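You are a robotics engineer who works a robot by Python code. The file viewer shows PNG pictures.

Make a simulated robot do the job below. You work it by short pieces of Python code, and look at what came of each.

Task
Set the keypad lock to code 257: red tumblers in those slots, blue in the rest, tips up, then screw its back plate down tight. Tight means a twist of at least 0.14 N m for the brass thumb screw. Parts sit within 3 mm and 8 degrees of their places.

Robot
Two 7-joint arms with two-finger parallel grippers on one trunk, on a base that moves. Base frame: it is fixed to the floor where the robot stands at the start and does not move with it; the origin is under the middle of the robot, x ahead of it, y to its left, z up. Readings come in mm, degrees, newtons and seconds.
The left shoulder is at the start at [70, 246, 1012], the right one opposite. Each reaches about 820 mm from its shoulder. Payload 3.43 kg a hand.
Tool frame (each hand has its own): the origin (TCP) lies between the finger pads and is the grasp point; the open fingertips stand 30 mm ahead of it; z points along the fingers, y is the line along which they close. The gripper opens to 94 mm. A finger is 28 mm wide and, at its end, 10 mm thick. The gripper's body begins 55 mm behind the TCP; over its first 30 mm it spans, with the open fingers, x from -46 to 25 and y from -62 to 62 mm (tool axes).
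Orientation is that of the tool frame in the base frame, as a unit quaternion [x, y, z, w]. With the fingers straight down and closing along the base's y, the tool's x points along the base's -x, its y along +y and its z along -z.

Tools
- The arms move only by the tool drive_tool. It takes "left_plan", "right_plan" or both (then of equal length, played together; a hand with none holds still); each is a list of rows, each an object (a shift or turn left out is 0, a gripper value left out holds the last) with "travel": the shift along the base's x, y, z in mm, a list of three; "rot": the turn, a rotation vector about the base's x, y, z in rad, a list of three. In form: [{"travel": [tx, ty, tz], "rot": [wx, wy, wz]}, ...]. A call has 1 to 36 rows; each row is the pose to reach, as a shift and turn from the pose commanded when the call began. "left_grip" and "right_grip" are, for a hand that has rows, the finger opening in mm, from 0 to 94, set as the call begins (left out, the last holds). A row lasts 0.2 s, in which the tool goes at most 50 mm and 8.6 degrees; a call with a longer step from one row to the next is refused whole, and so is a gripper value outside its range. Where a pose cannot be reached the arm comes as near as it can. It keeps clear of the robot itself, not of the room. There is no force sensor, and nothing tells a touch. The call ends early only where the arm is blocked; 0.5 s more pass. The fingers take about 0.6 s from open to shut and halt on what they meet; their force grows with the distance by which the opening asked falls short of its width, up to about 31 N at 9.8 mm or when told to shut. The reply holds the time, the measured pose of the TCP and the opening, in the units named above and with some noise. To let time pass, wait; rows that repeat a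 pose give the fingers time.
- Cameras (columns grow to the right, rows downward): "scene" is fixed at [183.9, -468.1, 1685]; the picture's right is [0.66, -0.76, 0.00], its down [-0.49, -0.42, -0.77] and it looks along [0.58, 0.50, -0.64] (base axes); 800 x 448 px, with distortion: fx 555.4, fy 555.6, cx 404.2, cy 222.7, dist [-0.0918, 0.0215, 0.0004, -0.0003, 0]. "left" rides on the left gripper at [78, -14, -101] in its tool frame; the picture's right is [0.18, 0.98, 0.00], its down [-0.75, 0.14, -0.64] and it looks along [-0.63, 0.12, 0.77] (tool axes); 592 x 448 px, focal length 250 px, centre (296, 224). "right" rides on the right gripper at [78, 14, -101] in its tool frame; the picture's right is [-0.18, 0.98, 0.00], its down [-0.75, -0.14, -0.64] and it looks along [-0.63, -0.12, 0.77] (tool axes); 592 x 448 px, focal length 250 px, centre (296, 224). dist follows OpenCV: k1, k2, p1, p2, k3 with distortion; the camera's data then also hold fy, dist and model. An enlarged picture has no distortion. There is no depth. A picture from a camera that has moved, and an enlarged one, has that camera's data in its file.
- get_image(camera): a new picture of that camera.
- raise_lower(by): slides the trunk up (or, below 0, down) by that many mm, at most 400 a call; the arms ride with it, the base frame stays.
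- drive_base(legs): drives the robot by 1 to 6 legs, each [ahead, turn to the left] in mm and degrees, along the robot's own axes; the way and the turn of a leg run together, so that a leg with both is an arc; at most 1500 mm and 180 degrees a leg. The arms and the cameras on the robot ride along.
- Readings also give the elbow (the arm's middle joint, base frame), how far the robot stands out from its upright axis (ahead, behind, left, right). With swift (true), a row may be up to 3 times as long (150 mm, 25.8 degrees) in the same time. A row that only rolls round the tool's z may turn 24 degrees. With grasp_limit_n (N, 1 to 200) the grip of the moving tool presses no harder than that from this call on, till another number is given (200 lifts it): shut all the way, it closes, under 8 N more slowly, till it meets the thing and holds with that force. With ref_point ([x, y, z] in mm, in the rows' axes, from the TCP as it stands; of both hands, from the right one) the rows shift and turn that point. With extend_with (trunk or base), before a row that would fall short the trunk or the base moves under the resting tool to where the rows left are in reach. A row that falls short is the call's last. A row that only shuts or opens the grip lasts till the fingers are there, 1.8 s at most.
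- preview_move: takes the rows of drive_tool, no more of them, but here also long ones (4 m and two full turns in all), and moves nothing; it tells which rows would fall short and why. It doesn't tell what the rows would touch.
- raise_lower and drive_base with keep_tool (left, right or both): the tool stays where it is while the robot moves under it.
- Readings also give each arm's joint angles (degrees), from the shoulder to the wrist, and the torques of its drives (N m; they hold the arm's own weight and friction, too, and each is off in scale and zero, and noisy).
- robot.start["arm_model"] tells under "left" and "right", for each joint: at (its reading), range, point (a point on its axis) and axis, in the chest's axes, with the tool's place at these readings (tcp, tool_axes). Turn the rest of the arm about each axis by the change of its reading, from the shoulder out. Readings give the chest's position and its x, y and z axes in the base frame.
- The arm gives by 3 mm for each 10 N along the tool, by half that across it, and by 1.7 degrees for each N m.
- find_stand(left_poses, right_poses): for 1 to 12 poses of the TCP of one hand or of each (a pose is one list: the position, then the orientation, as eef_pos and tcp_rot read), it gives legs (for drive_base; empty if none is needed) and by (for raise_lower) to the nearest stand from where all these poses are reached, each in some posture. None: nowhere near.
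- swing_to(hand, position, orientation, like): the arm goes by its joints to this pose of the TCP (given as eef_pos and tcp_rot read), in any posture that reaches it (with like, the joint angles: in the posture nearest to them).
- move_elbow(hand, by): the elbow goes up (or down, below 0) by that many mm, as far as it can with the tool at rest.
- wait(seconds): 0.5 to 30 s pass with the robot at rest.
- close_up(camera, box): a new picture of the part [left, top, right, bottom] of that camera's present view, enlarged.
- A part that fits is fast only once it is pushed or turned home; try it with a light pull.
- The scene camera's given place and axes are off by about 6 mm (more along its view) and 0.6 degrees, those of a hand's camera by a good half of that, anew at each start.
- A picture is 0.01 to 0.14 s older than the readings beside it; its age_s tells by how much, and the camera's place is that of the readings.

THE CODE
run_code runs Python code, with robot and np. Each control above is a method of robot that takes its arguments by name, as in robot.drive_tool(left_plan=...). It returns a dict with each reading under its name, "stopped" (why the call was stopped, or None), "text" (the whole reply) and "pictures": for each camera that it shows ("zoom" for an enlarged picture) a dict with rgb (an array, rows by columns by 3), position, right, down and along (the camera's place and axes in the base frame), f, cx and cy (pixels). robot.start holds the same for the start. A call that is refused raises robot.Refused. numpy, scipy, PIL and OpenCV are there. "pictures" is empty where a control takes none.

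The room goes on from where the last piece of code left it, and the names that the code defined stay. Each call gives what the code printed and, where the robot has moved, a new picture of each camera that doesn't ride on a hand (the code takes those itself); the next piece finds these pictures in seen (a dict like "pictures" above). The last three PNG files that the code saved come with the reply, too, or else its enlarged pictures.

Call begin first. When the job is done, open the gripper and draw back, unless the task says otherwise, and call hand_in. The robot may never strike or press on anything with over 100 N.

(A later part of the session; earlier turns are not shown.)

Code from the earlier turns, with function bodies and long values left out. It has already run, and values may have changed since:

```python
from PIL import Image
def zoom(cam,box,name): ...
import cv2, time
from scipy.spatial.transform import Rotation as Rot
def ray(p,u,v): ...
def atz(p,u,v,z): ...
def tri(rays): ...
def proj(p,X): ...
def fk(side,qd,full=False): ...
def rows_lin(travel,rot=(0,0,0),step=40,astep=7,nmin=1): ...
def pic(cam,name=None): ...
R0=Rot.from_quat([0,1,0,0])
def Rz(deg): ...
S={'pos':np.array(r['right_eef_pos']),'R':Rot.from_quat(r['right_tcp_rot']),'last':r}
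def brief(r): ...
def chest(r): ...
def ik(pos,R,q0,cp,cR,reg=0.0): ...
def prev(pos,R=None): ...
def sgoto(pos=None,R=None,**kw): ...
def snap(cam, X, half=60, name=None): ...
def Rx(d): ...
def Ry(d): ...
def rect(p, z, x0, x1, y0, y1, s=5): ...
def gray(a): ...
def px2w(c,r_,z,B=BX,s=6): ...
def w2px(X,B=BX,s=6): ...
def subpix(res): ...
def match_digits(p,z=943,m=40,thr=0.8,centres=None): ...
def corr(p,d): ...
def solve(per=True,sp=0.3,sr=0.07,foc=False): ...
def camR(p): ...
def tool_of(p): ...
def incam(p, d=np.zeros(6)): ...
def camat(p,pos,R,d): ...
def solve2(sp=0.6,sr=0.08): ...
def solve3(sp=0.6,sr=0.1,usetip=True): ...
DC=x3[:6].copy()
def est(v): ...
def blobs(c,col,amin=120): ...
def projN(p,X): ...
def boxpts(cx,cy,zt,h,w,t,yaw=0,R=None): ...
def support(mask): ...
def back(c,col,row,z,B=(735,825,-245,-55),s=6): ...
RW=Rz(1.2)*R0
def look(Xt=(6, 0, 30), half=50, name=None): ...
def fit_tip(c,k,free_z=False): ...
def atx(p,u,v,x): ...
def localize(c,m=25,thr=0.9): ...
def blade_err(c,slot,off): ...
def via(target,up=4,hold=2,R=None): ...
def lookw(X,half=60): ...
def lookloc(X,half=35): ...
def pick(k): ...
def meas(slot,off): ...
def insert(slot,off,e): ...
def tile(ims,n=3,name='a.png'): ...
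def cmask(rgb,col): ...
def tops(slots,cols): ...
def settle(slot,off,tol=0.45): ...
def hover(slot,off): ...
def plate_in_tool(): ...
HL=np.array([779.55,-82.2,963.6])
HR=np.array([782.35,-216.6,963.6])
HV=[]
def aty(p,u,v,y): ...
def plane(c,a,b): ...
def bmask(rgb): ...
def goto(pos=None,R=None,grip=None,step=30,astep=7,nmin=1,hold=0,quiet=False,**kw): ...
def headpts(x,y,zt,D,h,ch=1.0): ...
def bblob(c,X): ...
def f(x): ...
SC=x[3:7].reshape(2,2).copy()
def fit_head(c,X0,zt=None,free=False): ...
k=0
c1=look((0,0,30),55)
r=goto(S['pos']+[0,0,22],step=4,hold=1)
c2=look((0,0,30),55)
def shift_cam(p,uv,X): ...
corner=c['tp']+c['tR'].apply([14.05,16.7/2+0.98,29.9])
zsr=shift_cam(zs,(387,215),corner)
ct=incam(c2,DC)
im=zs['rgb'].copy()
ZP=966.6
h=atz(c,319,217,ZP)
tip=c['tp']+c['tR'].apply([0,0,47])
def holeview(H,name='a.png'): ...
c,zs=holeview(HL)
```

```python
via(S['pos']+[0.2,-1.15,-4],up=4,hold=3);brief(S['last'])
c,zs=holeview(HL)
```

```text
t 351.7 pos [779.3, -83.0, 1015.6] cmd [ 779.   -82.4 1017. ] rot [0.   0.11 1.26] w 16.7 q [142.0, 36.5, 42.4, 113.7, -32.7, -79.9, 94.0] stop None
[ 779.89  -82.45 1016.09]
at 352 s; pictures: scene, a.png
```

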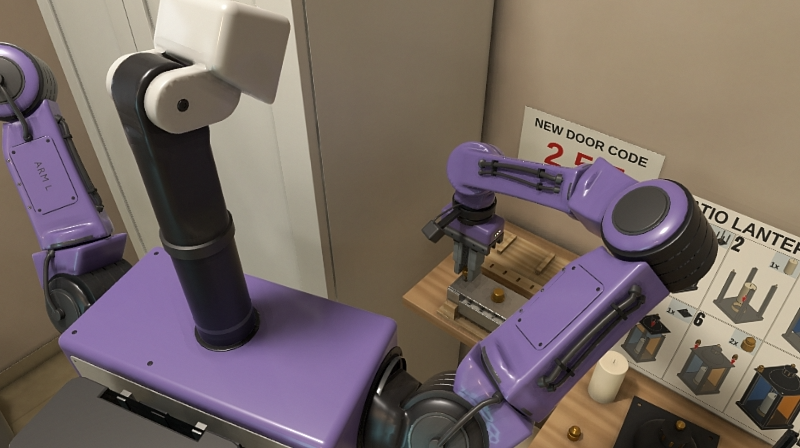

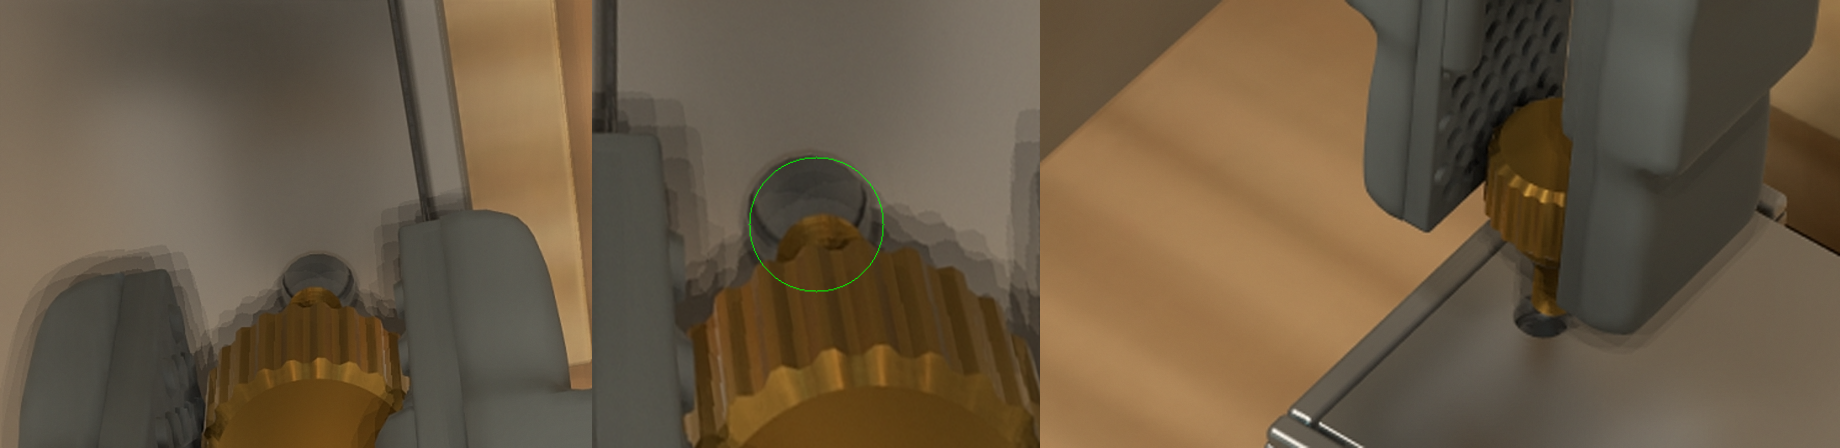

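```python
def torq(n=4):
    T=[];Q=[]
    for i in range(n):
        r=robot.wait(seconds=0.5);T.append(r['right_joint torques']);Q.append(r['right_eef_pos'])
    S['last']=r
    return np.mean(T,0),np.mean(Q,0)
print(torq())
via(S['pos']+[-0.35,0.15,-3.5],up=4,hold=2)
ims=[]
for i in range(4):
    T,Q=torq(3);print(S['pos'],Q,T)
    ims.append(snap('scene',HL+[0,0,10],22)['rgb'][:,200:700])
    if i==0: T0=T
    if T[0]<T0[0]-0.9 or i==3: break
    goto(S['pos']+[0,0,-2],step=2,hold=1,quiet=True)
Image.fromarray(np.hstack(ims)).save('a.png')
```

```text
(array([ 9.41, -1.02,  6.91, -5.66, -0.04,  0.09, -0.04]), array([ 779.3,  -83. , 1015.5]))
[ 778.61  -82.28 1013.5 ] [ 778.2  -82.  1012.6] [ 9.45 -0.83  6.93 -5.74 -0.05  0.1  -0.04]
[ 778.61  -82.28 1011.5 ] [ 779.13  -82.9  1009.33] [ 9.56 -0.89  6.91 -5.63 -0.03  0.06 -0.04]
[ 778.61  -82.28 1009.5 ] [ 778.   -81.6 1007.5] [ 9.52 -1.04  6.95 -5.6   0.03  0.13 -0.04]
[ 778.61  -82.28 1007.5 ] [ 779.1  -82.5 1006.5] [ 8.91 -1.2   6.64 -4.74  0.24  0.32 -0.03]
at 363 s; pictures: scene, a.png
```

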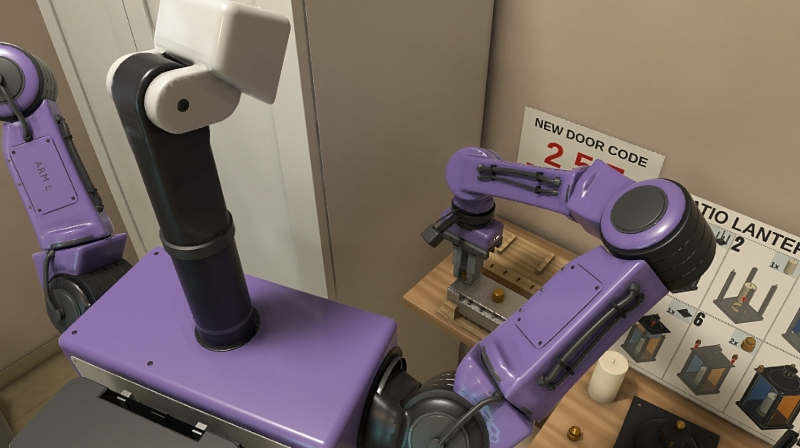

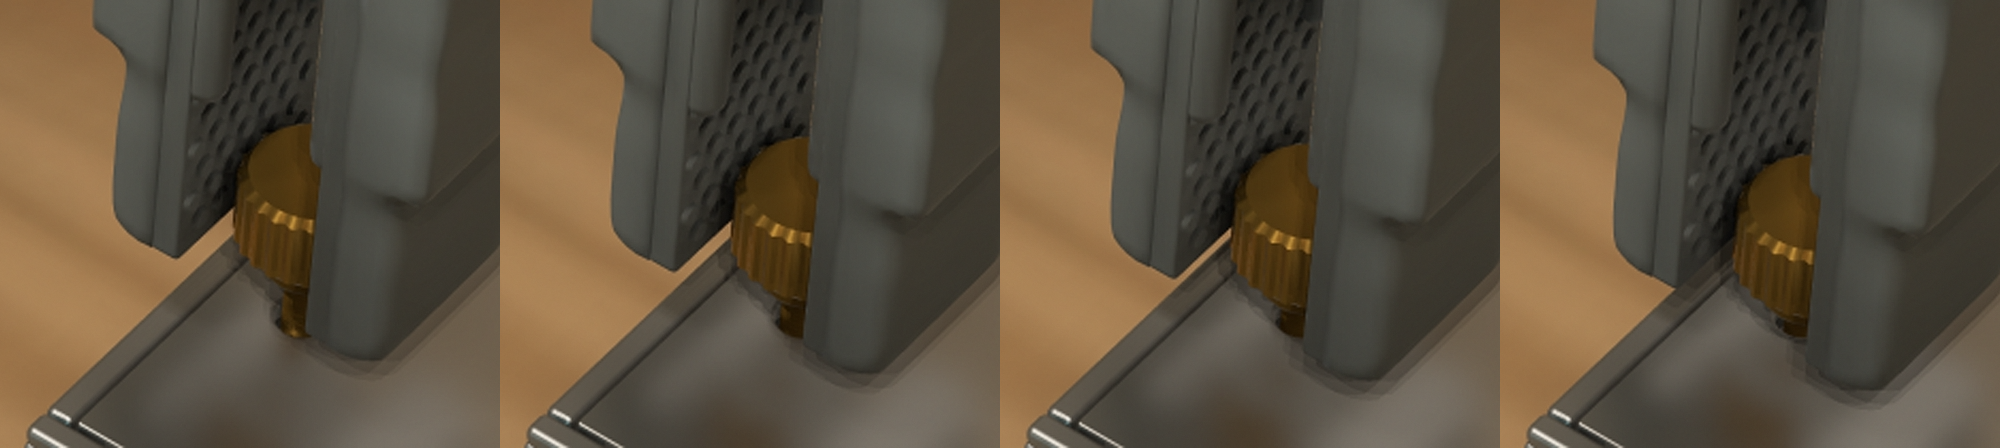

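```python
def yaw_of(R): 
    M=(R*R0.inv()).as_matrix();return np.degrees(np.arctan2(M[1,0],M[0,0]))
def roll(deg,dz=0,rate=15,hold=1,dxy=(0,0),**kw):
    n=max(1,int(np.ceil(abs(deg)/rate)))
    rows=[{'travel':[dxy[0]*(i+1)/n,dxy[1]*(i+1)/n,dz*(i+1)/n],'rot':[0,0,float(np.radians(deg)*(i+1)/n)]} for i in range(n)]
    rows+=[rows[-1]]*hold
    r=robot.drive_tool(right_plan=rows,**kw)
    S['pos']=S['pos']+[dxy[0],dxy[1],dz];S['R']=Rz(deg)*S['R'];S['last']=r
    if r['stopped'] or 'short' in r['text']:
        S['pos']=np.array(r['right_eef_pos']);S['R']=Rot.from_quat(r['right_tcp_rot'])
        raise RuntimeError(r['text'])
    return r
def rep(n=3):
    T,Q=torq(n);r=S['last']
    print('yaw cmd',round(yaw_of(S['R']),1),'read',round(yaw_of(Rot.from_quat(r['right_tcp_rot'])),1),'cmd',S['pos'],'read',Q,'T',T,'q7',r['right_joint angles'][6],'w',r['right_grip_width']);return T,Q
for d in [45,45]:
    print(robot.preview_move(right_plan=[{'rot':[0,0,np.radians(d)]}])['text'])
    roll(d,rate=8);rep()
ims=[snap('scene',HL+[0,0,10],22)['rgb'][:,200:700]]
roll(-45,dz=-1.2,rate=8);rep()
roll(-45,dz=-0.5,rate=8);rep()
ims.append(snap('scene',HL+[0,0,10],22)['rgb'][:,200:700])
roll(-60,dz=-0.4,rate=8);rep()
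ims.append(snap('scene',HL+[0,0,10],22)['rgb'][:,200:700])
Image.fromarray(np.hstack(ims)).save('a.png')
```

```text
every row is in reach
yaw cmd 46.2 read 46.3 cmd [ 778.61  -82.28 1007.5 ] read [ 779.23  -82.97 1006.4 ] T [ 9.42 -1.71  8.27 -3.75  0.42  0.52 -0.06] q7 56.0 w 16.5
every row is in reach
yaw cmd 91.2 read 91.0 cmd [ 778.61  -82.28 1007.5 ] read [ 779.2  -81.  1006. ] T [ 9.1  -1.38  7.92 -2.28  0.67  0.17 -0.1 ] q7 16.6 w 16.8
yaw cmd 46.2 read 46.3 cmd [ 778.61  -82.28 1006.3 ] read [ 779.23  -82.   1006.5 ] T [ 8.51 -1.41  6.64 -2.62  0.57  0.06 -0.03] q7 56.3 w 16.9
yaw cmd 1.2 read 1.5 cmd [ 778.61  -82.28 1005.8 ] read [ 779.6  -82.5 1006.3] T [ 8.27 -1.58  6.73 -3.44  0.79  0.33 -0.02] q7 94.4 w 16.9
yaw cmd -58.8 read -59.1 cmd [ 778.61  -82.28 1005.4 ] read [ 779.    -82.33 1005.2 ] T [ 6.97 -1.09  4.93 -4.41  0.69  0.42 -0.04] q7 141.2 w 16.5
at 379 s; pictures: scene, a.png
```

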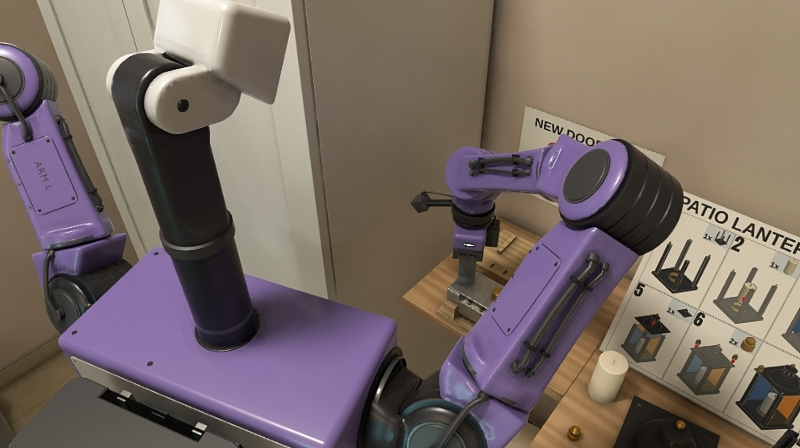

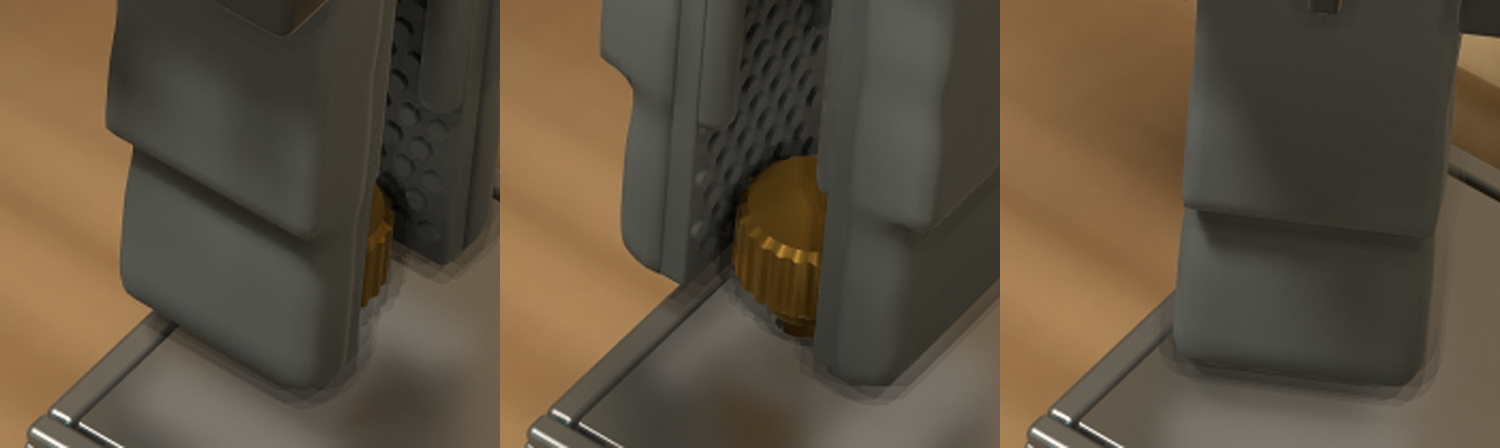

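```python
def head_top(H):
    z=snap('scene',H+[0,0,10],22);m=bmask(z['rgb'])
    n,lab,stt,cen=cv2.connectedComponentsWithStats(m)
    i=min([i for i in range(1,n) if stt[i,4]>1500],key=lambda i:np.linalg.norm(cen[i]-[520,250]))
    v,u=np.nonzero(lab==i)
    return z,(int(v.min()),int(v.max()),int(u.min()),int(u.max()))
def regrip(H,to=122,limit=20,dz=0,dxy=(0,0)):
    goto(grip=30,hold=2,quiet=True)
    roll(32-yaw_of(S['R']),rate=20,hold=2)
    z,b=head_top(H);print('head box',b)
    c=look((0,0,30),55);loc,x,cost=fit_head(c,H,zt=c['tp'][2]-21,free=True);print('  in tool',loc,round(cost,1))
    roll(to-32,dz=dz,dxy=dxy,rate=20,hold=1)
    goto(grip=0,grasp_limit_n=limit,hold=5,quiet=True)
    return z,c
ims=[]
for i in range(2):
    z,c=regrip(HL,dz=0.5);ims+=[z['rgb'][:,150:742],c['rgb']]
    rep(2)
    roll(-90,dz=-0.6,rate=10);rep(2)
    roll(-90,dz=-0.6,rate=10);rep(2)
tile(ims,2)
```

```text
head box (158, 324, 438, 586)
  in tool [-2.91 -0.81 23.39] 21.0
yaw cmd 122.0 read 122.1 cmd [ 778.61  -82.28 1005.9 ] read [ 779.4  -80.8 1004.4] T [ 9.45 -0.84  7.8  -2.35  0.39 -0.08 -0.04] q7 -11.2 w 16.5
yaw cmd 32.0 read 31.6 cmd [ 778.61  -82.28 1005.3 ] read [ 781.   -80.5 1004.5] T [ 9.05 -1.33  7.49 -3.32  0.7   0.23 -0.04] q7 68.6 w 16.5
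yaw cmd -58.0 read -58.3 cmd [ 778.61  -82.28 1004.7 ] read [ 780.3  -82.5 1003.2] T [ 8.84 -0.51  6.05 -6.11  0.45  0.46 -0.03] q7 141.4 w 16.5
head box (160, 327, 435, 586)
  in tool [-5.18 -1.56 25.94] 40.8
yaw cmd 122.0 read 121.9 cmd [ 778.61  -82.28 1005.2 ] read [ 778.5  -81.  1005. ] T [ 9.89 -0.96  8.13 -3.29 -0.08  0.11 -0.02] q7 -11.5 w 16.6
yaw cmd 32.0 read 31.7 cmd [ 778.61  -82.28 1004.6 ] read [ 779.9  -80.8 1003.6] T [ 8.96 -1.46  7.29 -2.83  0.81  0.29 -0.01] q7 69.3 w 16.6
yaw cmd -58.0 read -58.4 cmd [ 778.61  -82.28 1004.  ] read [ 780.    -82.25 1004.6 ] T [ 8.03 -0.84  6.34 -5.26  0.82  0.71 -0.01] q7 142.1 w 16.6
at 406 s; pictures: scene, a.png
```

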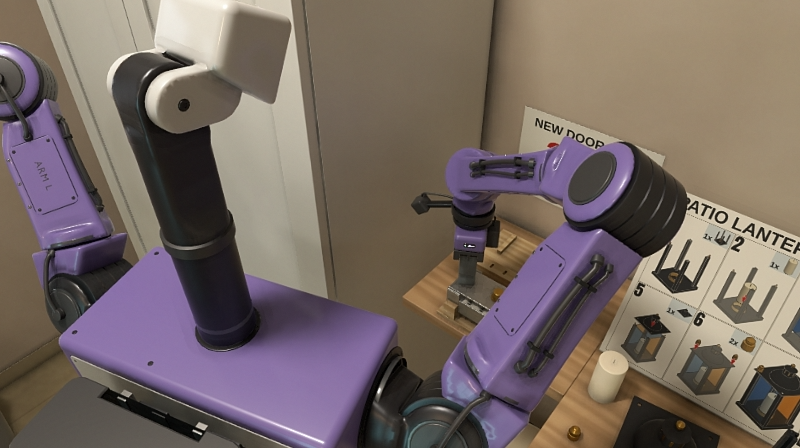

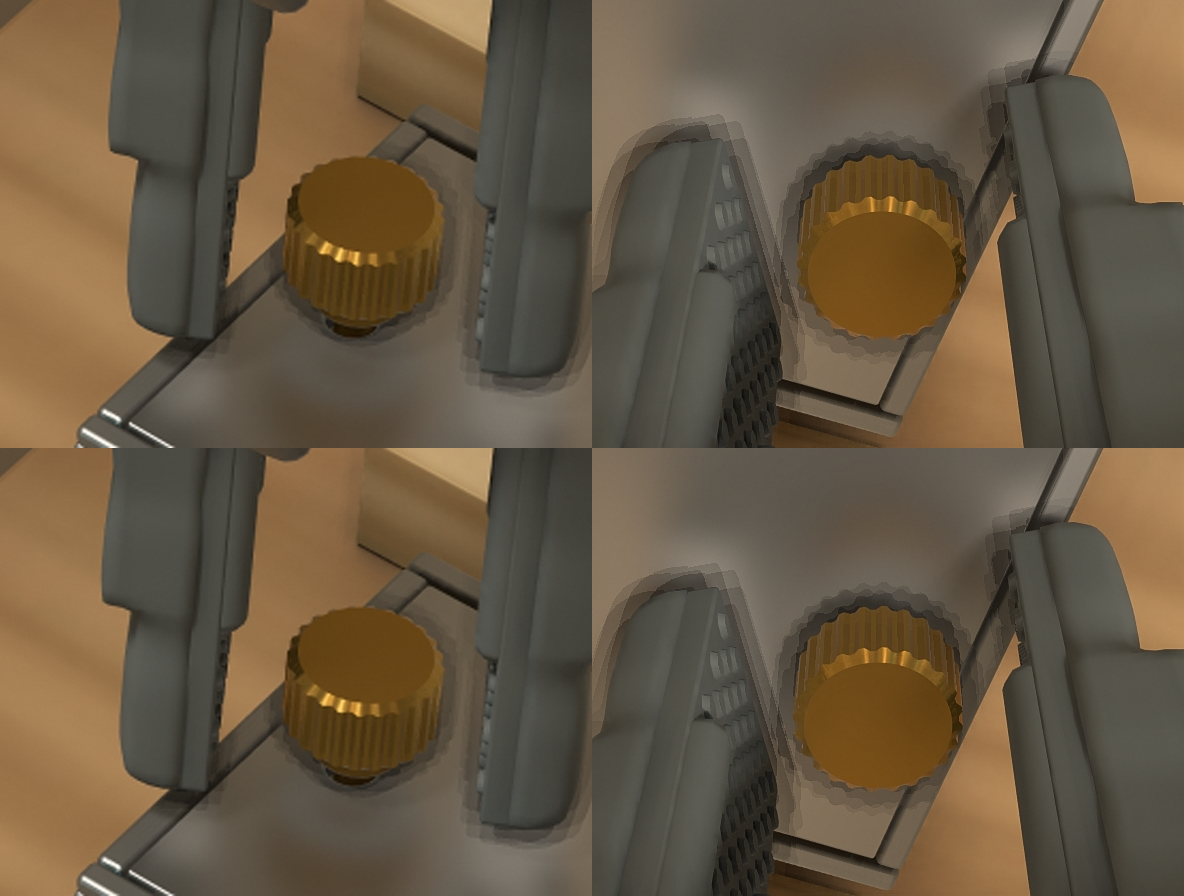

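```python
import datetime;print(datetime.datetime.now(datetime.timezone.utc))
LOG=[]
def stroke(H,row0,ztop0,to=152,end=-58,limit=12,xy=None):
    goto(grip=30,hold=2,quiet=True)
    roll(32-yaw_of(S['R']),rate=20,hold=2)
    z,b=head_top(H);top=ztop0-((b[0]+b[1])/2-row0)/6.0
    dxy=(0,0) if xy is None else np.array(xy)-S['pos'][:2]
    roll(to-32,dz=top+23.2-S['pos'][2],dxy=dxy,rate=20,hold=1)
    goto(grip=0,grasp_limit_n=limit,hold=5,quiet=True)
    t7=[]
    for j in range(2):
        r=roll((end-to)/2,dz=-0.25,rate=12,hold=1)
        T,Q=torq(2);t7.append(round(T[6],3))
        if T[6]>0.05: break
    print('box',b,'top',round(top,2),'t7',t7,'T56',T[4:6],'read',Q,'w',S['last']['right_grip_width'])
    LOG.append((b,top,t7))
    return z,top,max(t7)
ims=[]
for i in range(6):
    z,top,t=stroke(HL,241,985.1,xy=(778.9,-82.5));ims.append(z['rgb'][:,150:742])
    if t>0.05: break
tile(ims)
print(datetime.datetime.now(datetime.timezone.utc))
```

```text
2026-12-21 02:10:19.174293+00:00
box (163, 329, 437, 586) top 984.27 t7 [np.float64(-0.01), np.float64(-0.015)] T56 [0.5  0.46] read [ 779.4   -81.95 1005.3 ] w 16.8
box (165, 331, 434, 586) top 983.93 t7 [np.float64(-0.07), np.float64(-0.035)] T56 [0.24 0.47] read [ 778.6  -83.1 1006.4] w 16.8
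box (168, 335, 435, 586) top 983.35 t7 [np.float64(-0.065), np.float64(-0.04)] T56 [-0.21  0.17] read [ 778.7  -82.9 1005.4] w 16.9
box (171, 338, 435, 586) top 982.85 t7 [np.float64(-0.025), np.float64(-0.035)] T56 [0.44 0.51] read [ 778.3  -83.6 1004. ] w 16.5
box (174, 338, 434, 586) top 982.6 t7 [np.float64(-0.045), np.float64(-0.015)] T56 [0.28 0.49] read [ 779.4  -81.  1004.7] w 16.6
box (177, 339, 435, 586) top 982.27 t7 [np.float64(-0.005), np.float64(-0.055)] T56 [ 0.09 -0.21] read [ 779.55  -83.5  1003.6 ] w 16.9
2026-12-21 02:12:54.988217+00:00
at 486 s; pictures: scene, a.png
```

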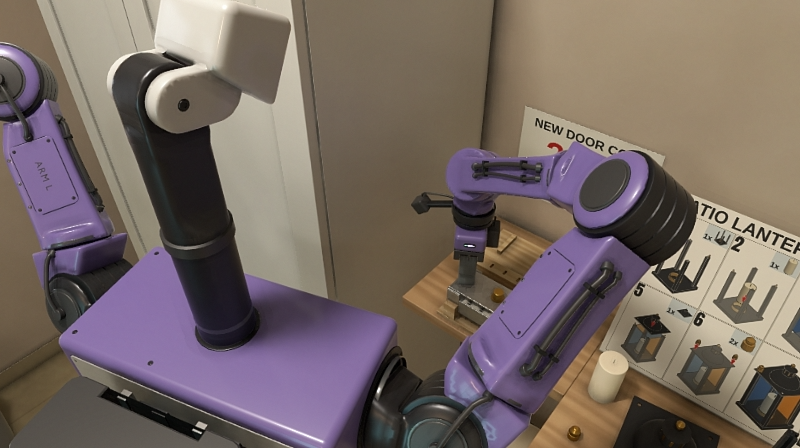

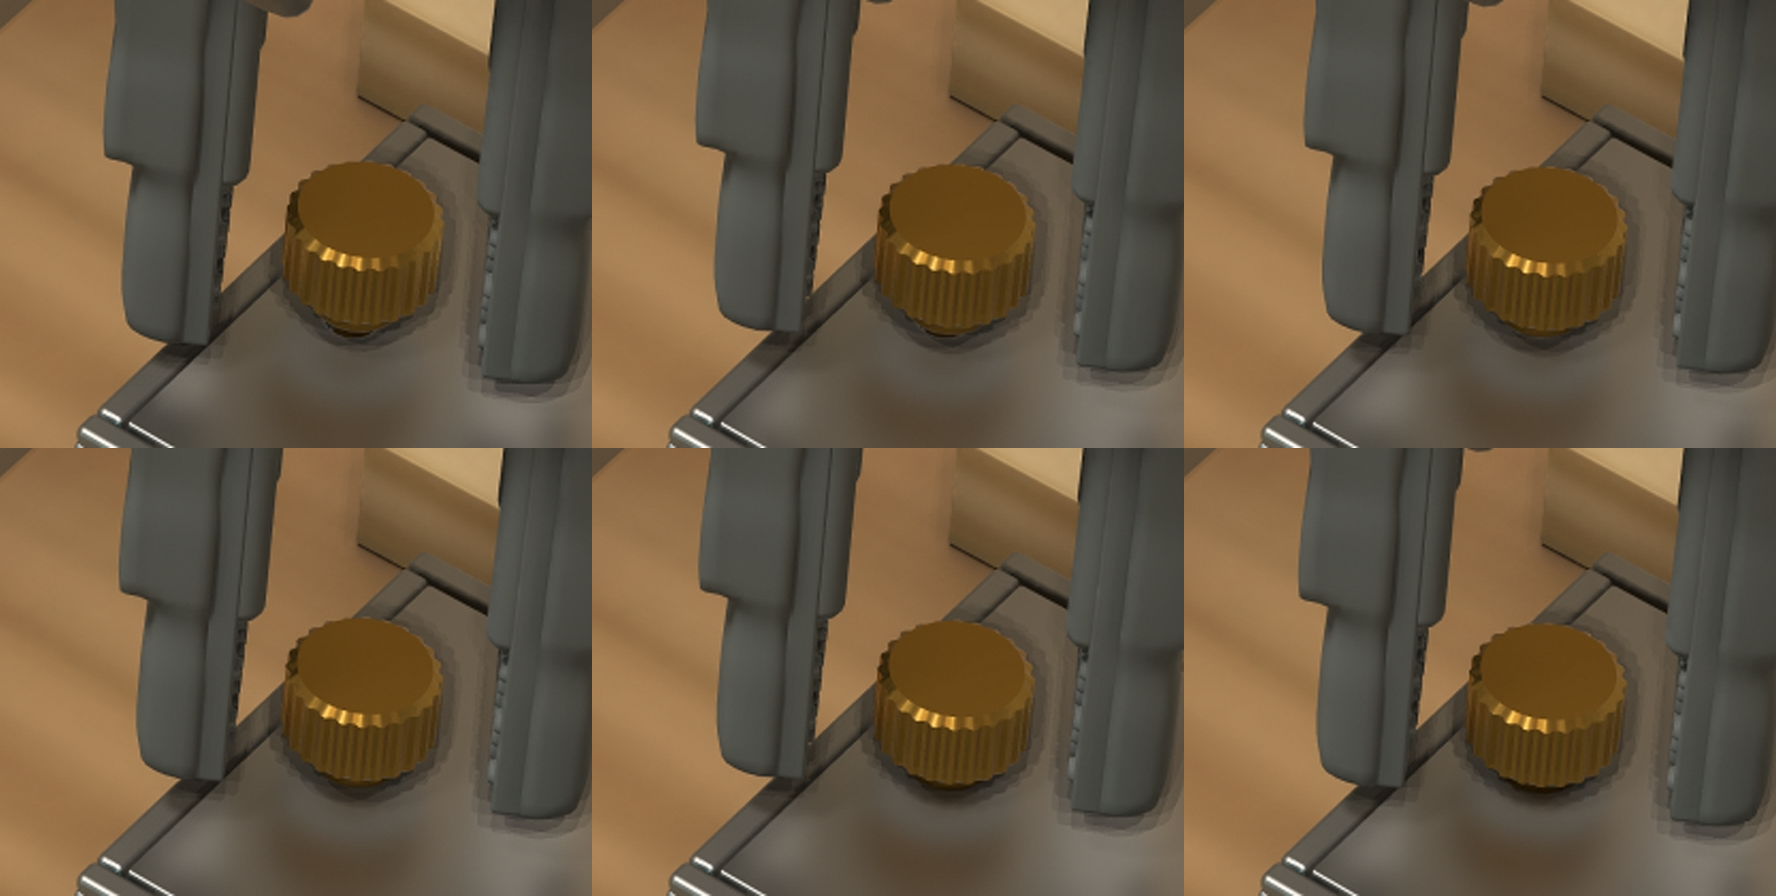

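```python
def stroke(H,row0,ztop0,to=152,end=-58,limit=12,xy=None,parts=3):
    goto(grip=30,hold=2,quiet=True)
    roll(32-yaw_of(S['R']),rate=20,hold=2)
    z,b=head_top(H);top=ztop0-(b[0]-row0)/6.0
    dxy=(0,0) if xy is None else np.array(xy)-S['pos'][:2]
    roll(to-32,dz=top+23.2-S['pos'][2],dxy=dxy,rate=20,hold=1)
    goto(grip=0,grasp_limit_n=limit,hold=5,quiet=True)
    t7=[]
    for j in range(parts):
        r=roll((end-to)/parts,dz=-0.5/parts,rate=12,hold=1)
        T,Q=torq(2);t7.append(round(float(T[6]),3))
        if abs(T[6]+0.035)>0.07: break
    print('box',b,'top',round(top,2),'t7',t7,'T56',T[4:6],'read',Q,'w',S['last']['right_grip_width'],'yaw',round(yaw_of(S['R'])))
    LOG.append((b,top,t7))
    return z,top,abs(t7[-1]+0.035)
ims=[]
for i in range(6):
    z,top,t=stroke(HL,158,985.1,xy=(778.9,-82.5));ims.append(z['rgb'][:,150:742])
    if t>0.07: break
tile(ims)
```

```text
box (180, 341, 434, 585) top 981.43 t7 [-0.045, -0.055, -0.05] T56 [-0.3  -0.07] read [ 778.8  -81.1 1003.1] w 16.9 yaw -58
box (180, 342, 435, 586) top 981.43 t7 [-0.075, -0.04, -0.04] T56 [ 0.21 -0.23] read [ 779.2  -82.2 1003.2] w 16.9 yaw -58
box (180, 341, 434, 584) top 981.43 t7 [-0.045, -0.05, 0.025] T56 [ 0.22 -0.19] read [ 778.9  -83.1 1003.3] w 16.6 yaw -58
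box (180, 343, 436, 586) top 981.43 t7 [-0.05, -0.04, -0.04] T56 [-0.16  0.26] read [ 778.4  -82.2 1004. ] w 16.8 yaw -58
box (180, 342, 434, 586) top 981.43 t7 [0.005, -0.045, -0.035] T56 [-0.25  0.09] read [ 778.9  -81.2 1002.1] w 17.0 yaw -58
box (180, 342, 436, 584) top 981.43 t7 [0.0, -0.035, -0.05] T56 [-0.04  0.11] read [ 779.5  -82.5 1002.4] w 17.0 yaw -58
at 576 s; pictures: scene, a.png
```

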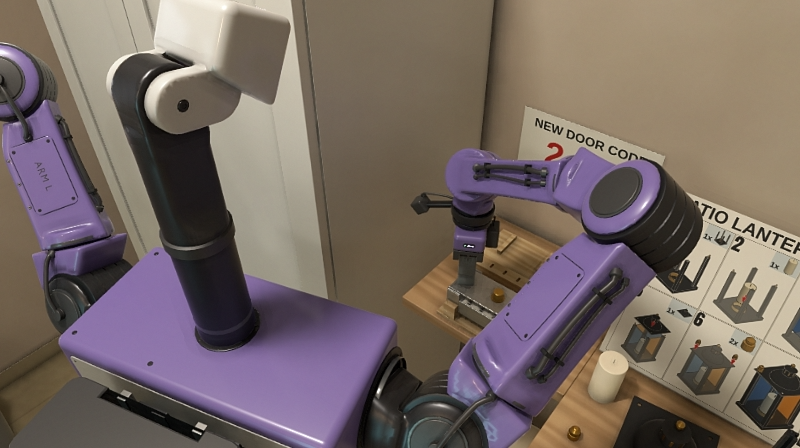

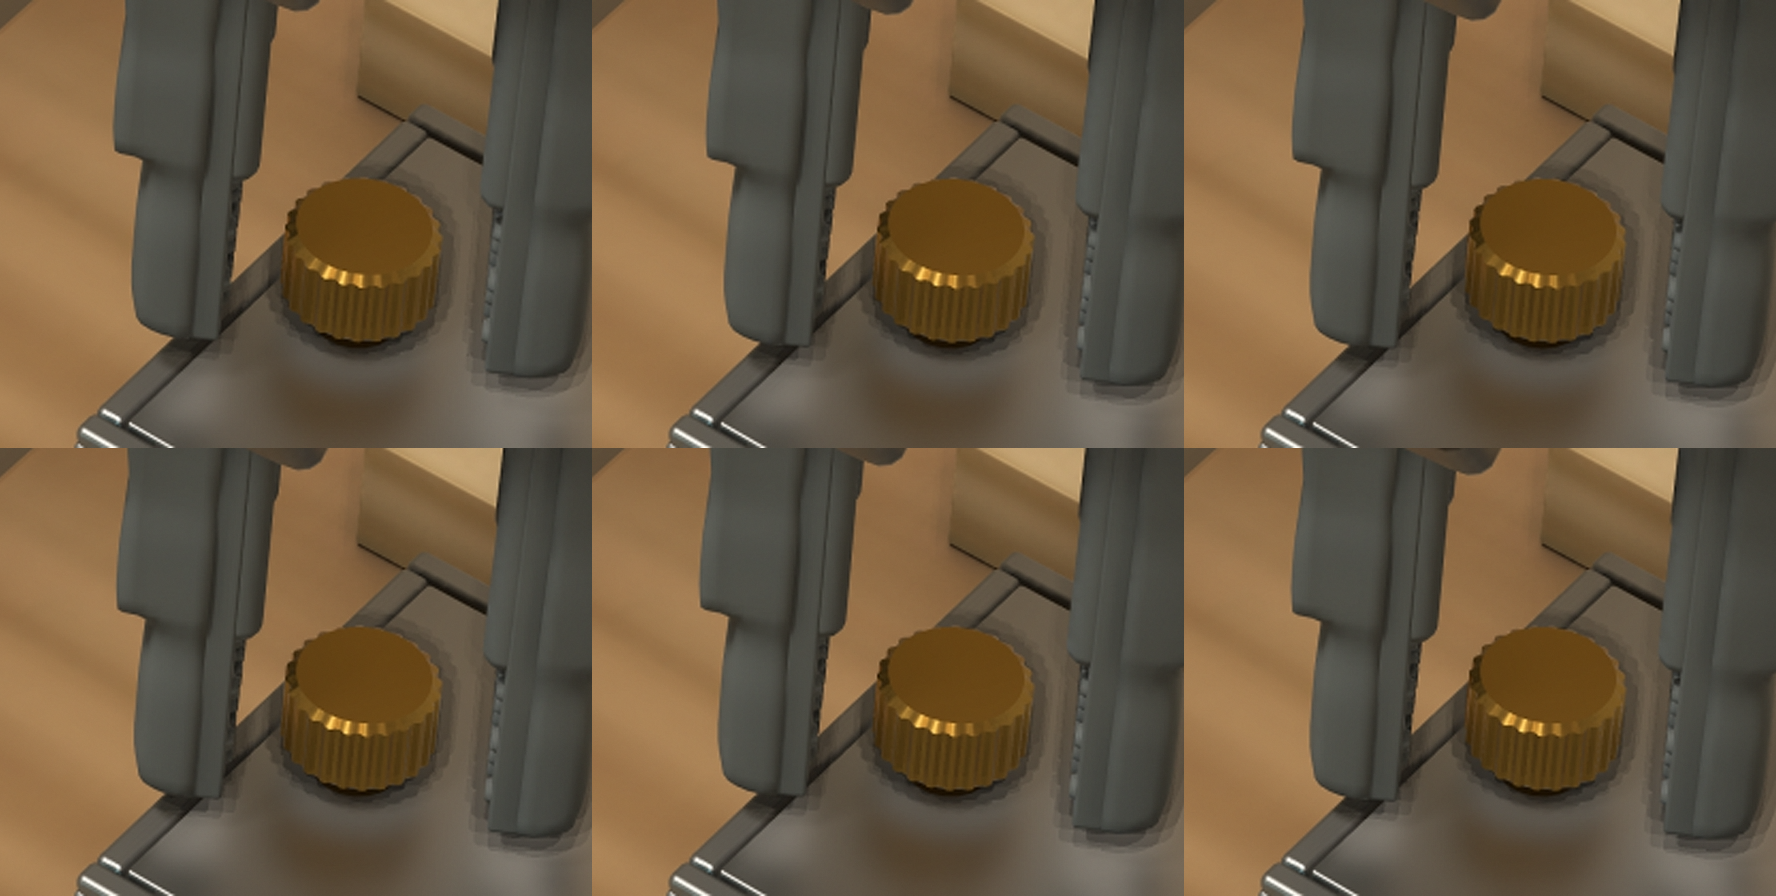

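```python
goto(grip=30,hold=2,quiet=True)
roll(44-yaw_of(S['R']),rate=20,hold=2)
print('free',[robot.wait(seconds=0.5)['right_joint torques'][6] for i in range(6)])
tf=[]
for i in range(3): tf.append(roll(-4,rate=4,hold=0)['right_joint torques'][6])
print('free after cw',tf)
roll(12,hold=1)
goto(grip=0,grasp_limit_n=12,hold=5,quiet=True)
ims=[];ims2=[]
for i in range(5):
    if i: 
        r=roll(-4,rate=4,hold=0);print(r['right_joint torques'],r['right_joint angles'][6],r['clock'])
    ims.append(look((4,0,25),25)['rgb']);ims2.append(snap('scene',HL+[0,0,10],22)['rgb'][100:400,370:670])
Image.fromarray(np.vstack([np.hstack([cv2.resize(a,(396,300)) for a in ims]),np.hstack([cv2.resize(a,(396,396)) for a in ims2])])).save('a.png')
```

```text
free [-0.01, -0.05, -0.05, -0.03, -0.01, -0.03]
free after cw [-0.07, -0.02, -0.04]
[9.93, -1.6, 7.49, -4.17, 0.14, 0.22, 0.03] 64.8 587.5
[10.58, -0.56, 8.7, -4.77, -0.19, 0.15, -0.02] 68.3 588.6
[10.4, -0.54, 8.2, -4.01, 0.16, -0.02, -0.03] 72.0 589.4
[10.72, -1.12, 8.56, -4.74, 0.01, 0.13, 0.0] 75.2 590.0
at 590 s; pictures: scene, a.png
```

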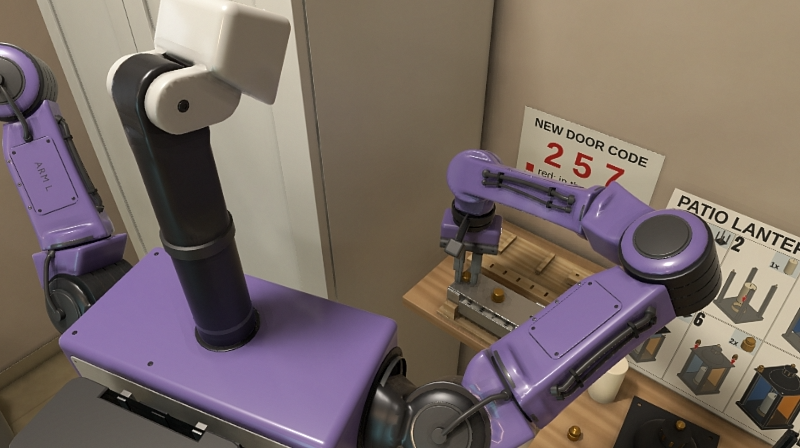

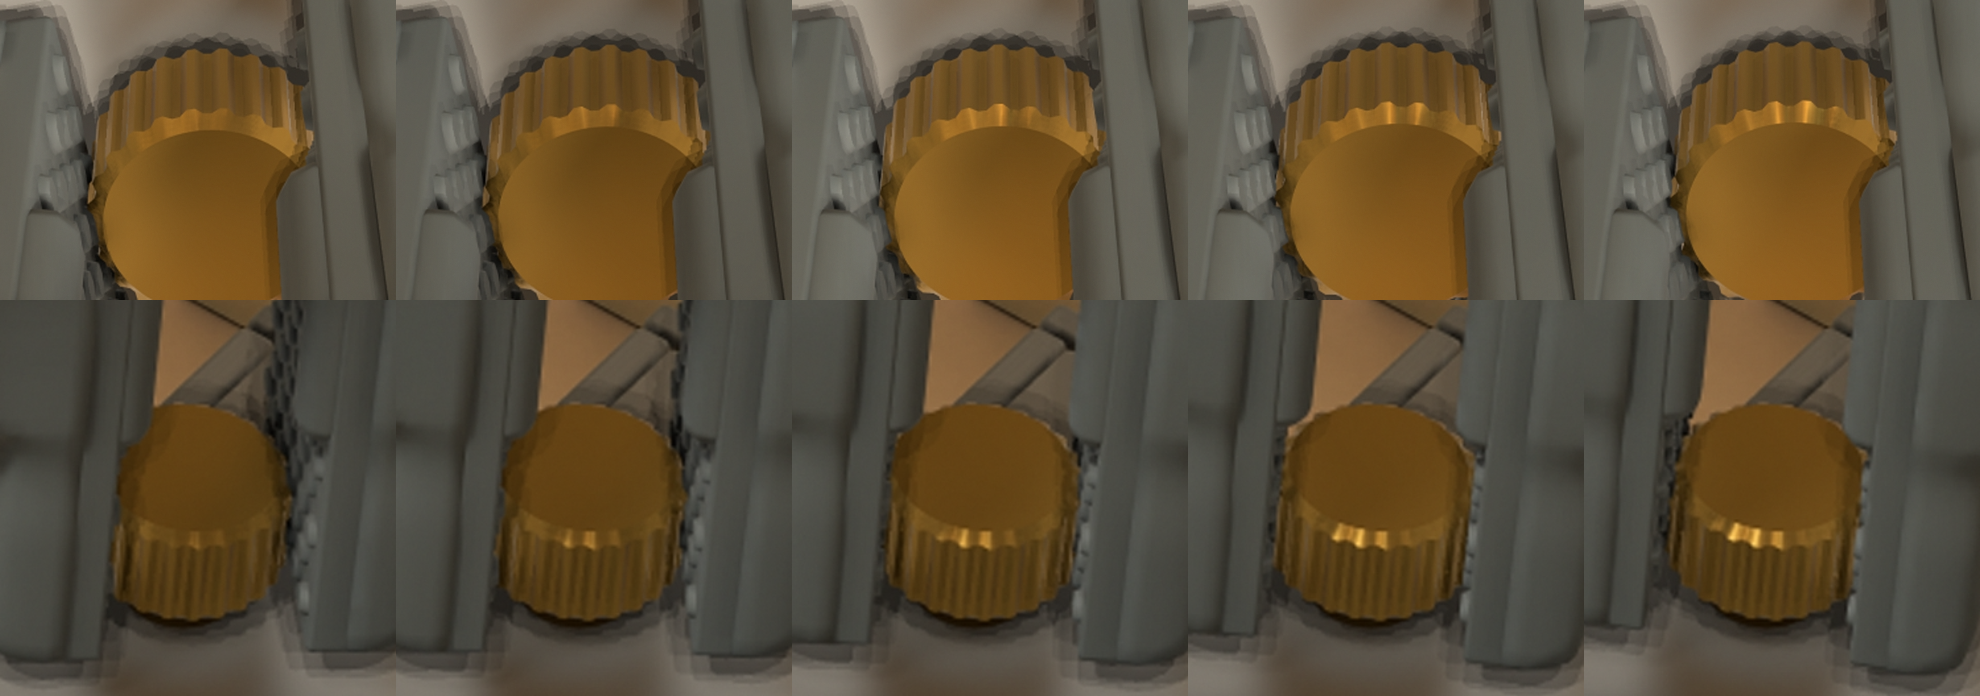

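```python
def jac(qd,r):
    cp,cR=chest(r);J=np.zeros((6,7));P0,R0_=fk('right',qd)
    for i in range(7):
        q1=np.array(qd,float);q1[i]+=0.01;P1,R1=fk('right',q1)
        J[:3,i]=cR@(P1-P0)/1000/np.radians(0.01);J[3:,i]=cR@Rot.from_matrix(R1@R0_.T).as_rotvec()/np.radians(0.01)
    return J
def force(T,T0,r):
    J=jac(r['right_joint angles'],r)[:3];w=np.array([1/.25,1/.25,1/.2,1/.2,1/.1,1/.1,0])
    return -np.linalg.lstsq(J.T*w[:,None],(np.array(T)-T0)*w,rcond=None)[0]
def head_row():
    c=look((4,0,25),25);g=cv2.cvtColor(c['rgb'],cv2.COLOR_RGB2GRAY).astype(np.float32);return c,g
def slide_test(limit,steps,dz=1.5):
    goto(grip=30,hold=2,quiet=True)
    goto([S['pos'][0],S['pos'][1],1010],step=3,quiet=True);goto([S['pos'][0],S['pos'][1],1006.2],step=2,hold=2,quiet=True)
    T0,Q0=torq(4)
    goto(grip=0,grasp_limit_n=limit,hold=6,quiet=True)
    c,g0=head_row();tp=g0[130:230,230:400];ims=[c['rgb']]
    print('gripped',force(torq(2)[0],T0,S['last']),S['last']['right_grip_width'])
    for i in range(steps):
        r=goto(S['pos']+[0,0,-dz],step=dz,hold=0,quiet=True);F1=force(r['right_joint torques'],T0,r)
        c,g=head_row();T,Q=torq(2);F2=force(T,T0,S['last']);ims.append(c['rgb'])
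        mx,cc,rr=subpix(cv2.matchTemplate(g,tp,cv2.TM_CCOEFF_NORMED));slip=(rr-130)/(c['f']/150*np.sin(np.radians(31)))
        print(round(dz*(i+1),1),'F',F1,F2,'slip mm',round(slip,2),round(mx,2),'z',Q[2])
        if slip>2.5 or F1[2]>28: break
    goto(S['pos']+[0,0,min(dz*(i+1)-slip,8)],step=2,quiet=True)
    goto(grip=30,hold=3,quiet=True)
    return ims
ims=slide_test(12,6)
tile(ims[::2],4)
```

```text
gripped [ 0.03 -0.41  0.04] 16.8
1.5 F [-0.82 -1.94  2.99] [ 0.58 -0.41  2.09] slip mm 0.01 1.0 z 1005.0
3.0 F [-0.42 -1.95  4.89] [ 0.78 -0.54  4.  ] slip mm 0.02 1.0 z 1005.0
4.5 F [3.62 2.12 6.06] [3.1  1.32 6.16] slip mm 0.79 0.99 z 1004.4
6.0 F [ 0.6  -1.53  8.99] [ 1.14 -0.46  7.25] slip mm 1.87 0.99 z 1002.1
7.5 F [ 0.59 -1.52  9.16] [ 1.08 -0.73  7.91] slip mm 3.53 0.98 z 1002.4
at 608 s; pictures: scene
```

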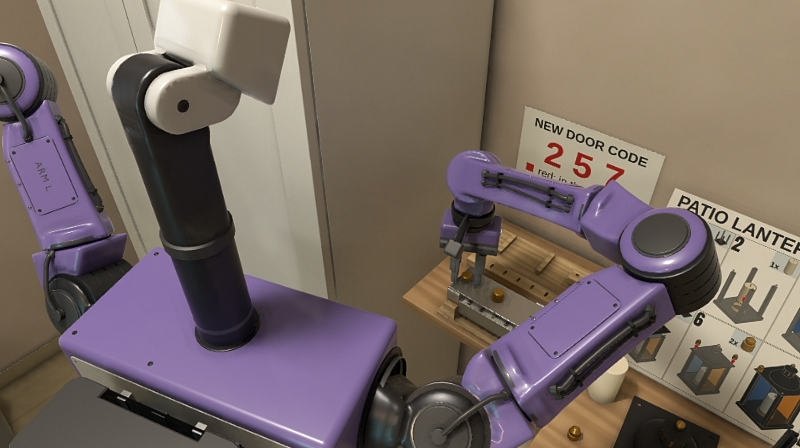

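```python
goto(S['pos']*[1,1,0]+[0,0,1040],step=8,quiet=True)
roll(1.2-yaw_of(S['R']),rate=15)
sgoto([HR[0]+66,HR[1]-13,1040],RW,grip=34,quiet=True)
sgoto([HR[0]+66,HR[1]-13,1025],RW,hold=3)
h1=lookw(HR+[0,0,3],25)
k=1
sgoto([930,-235,1010],RW,step=20,quiet=True)
sgoto([965,-238,982],RW,step=10,quiet=True)
sgoto([969.3,-257.4,975],RW,step=6,hold=3)
c=look((0,0,42),55);print(fit_head(c,SC[k],zt=937),fit_head(c,SC[k],free=True),c['tp'])
tile([HV[1]['rgb'],h1['rgb'],c['rgb'],pic('right')['rgb']],2)
```

```text
t 612.6 pos [849.8, -228.8, 1022.4] cmd [ 848.4 -229.6 1025. ] rot [-0.11  0.11  1.03] w 33.5 q [145.0, 62.3, 37.9, 109.6, -38.5, -99.1, 84.0] stop None
t 617.1 pos [969.7, -256.7, 973.7] cmd [ 969.3 -257.4  975. ] rot [-0.11  0.    1.03] w 33.5 q [123.9, 51.1, 43.2, 78.6, -38.3, -91.5, 62.0] stop None
(array([-0.02,  0.11, 36.71]), array([ 969.62, -257.09,  937.  ]), np.float64(4.549208191306586)) (array([-0.01,  0.11, 36.69]), array([ 969.61, -257.09,  937.02]), np.float64(4.582936111451497)) [ 969.63 -257.13  973.71]
at 617 s; pictures: scene, a.png
```

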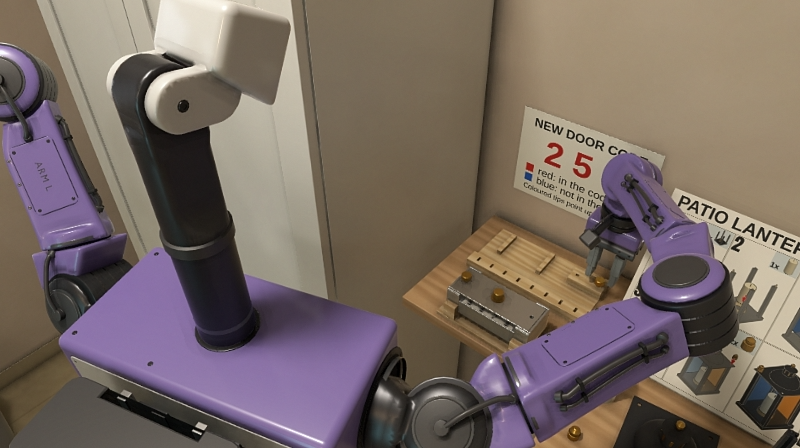

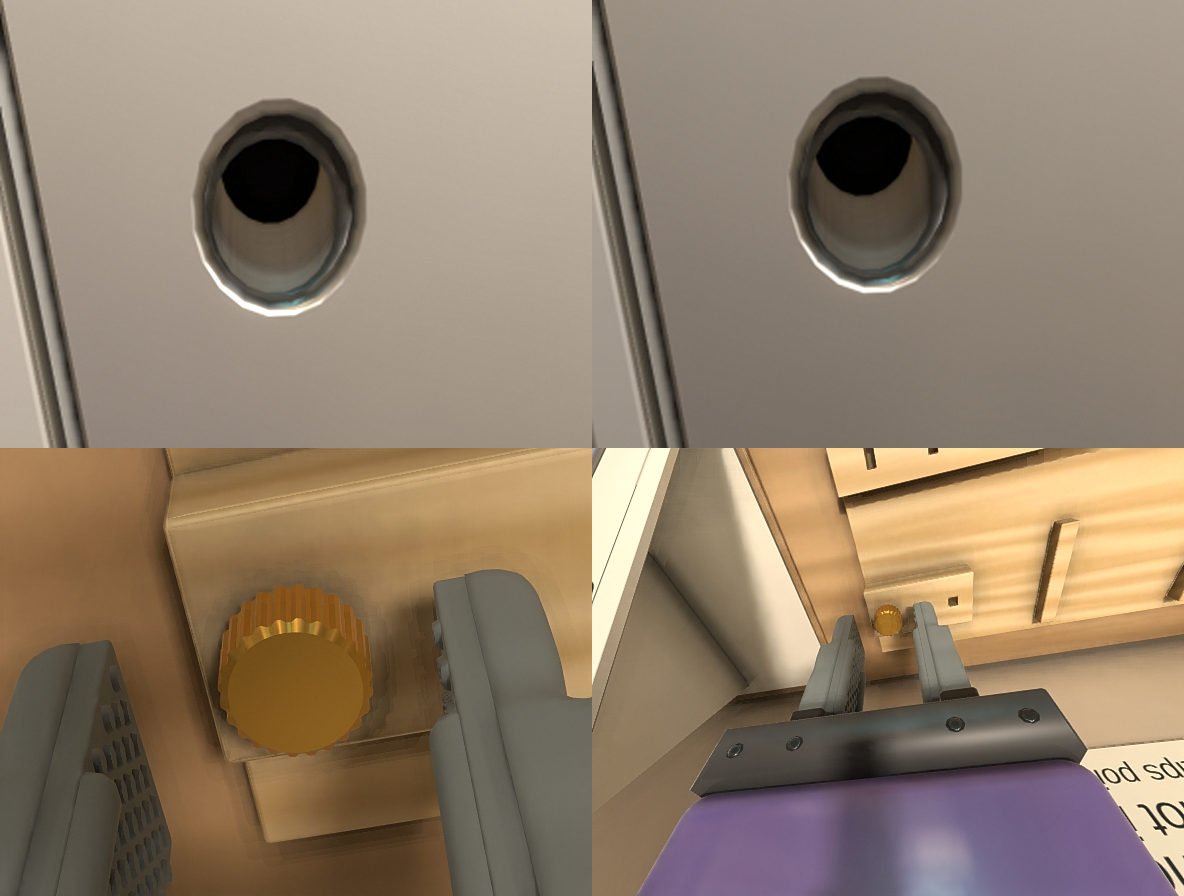

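```python
goto([S['pos'][0],S['pos'][1],959],step=4,hold=3)
c=look((0,0,30),55);print(fit_head(c,SC[k],zt=937),fit_head(c,SC[k],free=True),c['tp'])
r=goto(grip=0,grasp_limit_n=20,hold=5)
r=goto(S['pos']+[0,0,8],step=2,hold=1,quiet=True)
r=goto(S['pos']+[0,0,16],step=4,hold=1)
c2b=look((0,0,30),55)
sgoto([955,-225,988],step=10,quiet=True)
sgoto([900,-216,1036],step=15,quiet=True)
sgoto([HR[0]-0.5,HR[1]-0.3,1036],step=25,quiet=True)
sgoto([HR[0]-0.5,HR[1]-0.3,1021],step=5,hold=3)
tile([c2['rgb'],c2b['rgb']],2,'b.png')
c,zs=holeview(HR)
```

```text
t 618.6 pos [969.5, -255.0, 957.4] cmd [ 969.3 -257.4  959. ] rot [-0.23  0.    1.03] w 33.5 q [122.5, 51.1, 42.6, 79.1, -39.7, -88.9, 61.2] stop None
(array([-1.12, -0.  , 21.03]), array([ 970.47, -256.45,  937.  ]), np.float64(14.515262773911711)) (array([-0.48,  0.12, 19.91]), array([ 969.82, -256.33,  938.12]), np.float64(12.230007092556693)) [ 969.38 -256.4   958.03]
t 620.8 pos [969.3, -255.3, 957.5] cmd [ 969.3 -257.4  959. ] rot [-0.23  0.    1.03] w 16.7 q [122.6, 51.1, 42.5, 79.1, -39.7, -88.9, 61.2] stop None
t 623.1 pos [968.5, -258.2, 981.4] cmd [ 969.3 -257.4  983. ] rot [-0.11  0.    1.03] w 16.7 q [124.3, 51.3, 43.9, 78.7, -38.0, -92.9, 62.7] stop None
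t 628.7 pos [782.4, -217.0, 1018.5] cmd [ 781.8 -216.9 1021. ] rot [-0.23  0.    1.03] w 16.7 q [151.8, 67.8, 35.6, 124.2, -39.6, -100.9, 95.0] stop None
[ 782.52 -216.97 1019.58]
at 629 s; pictures: scene, b.png, a.png
```

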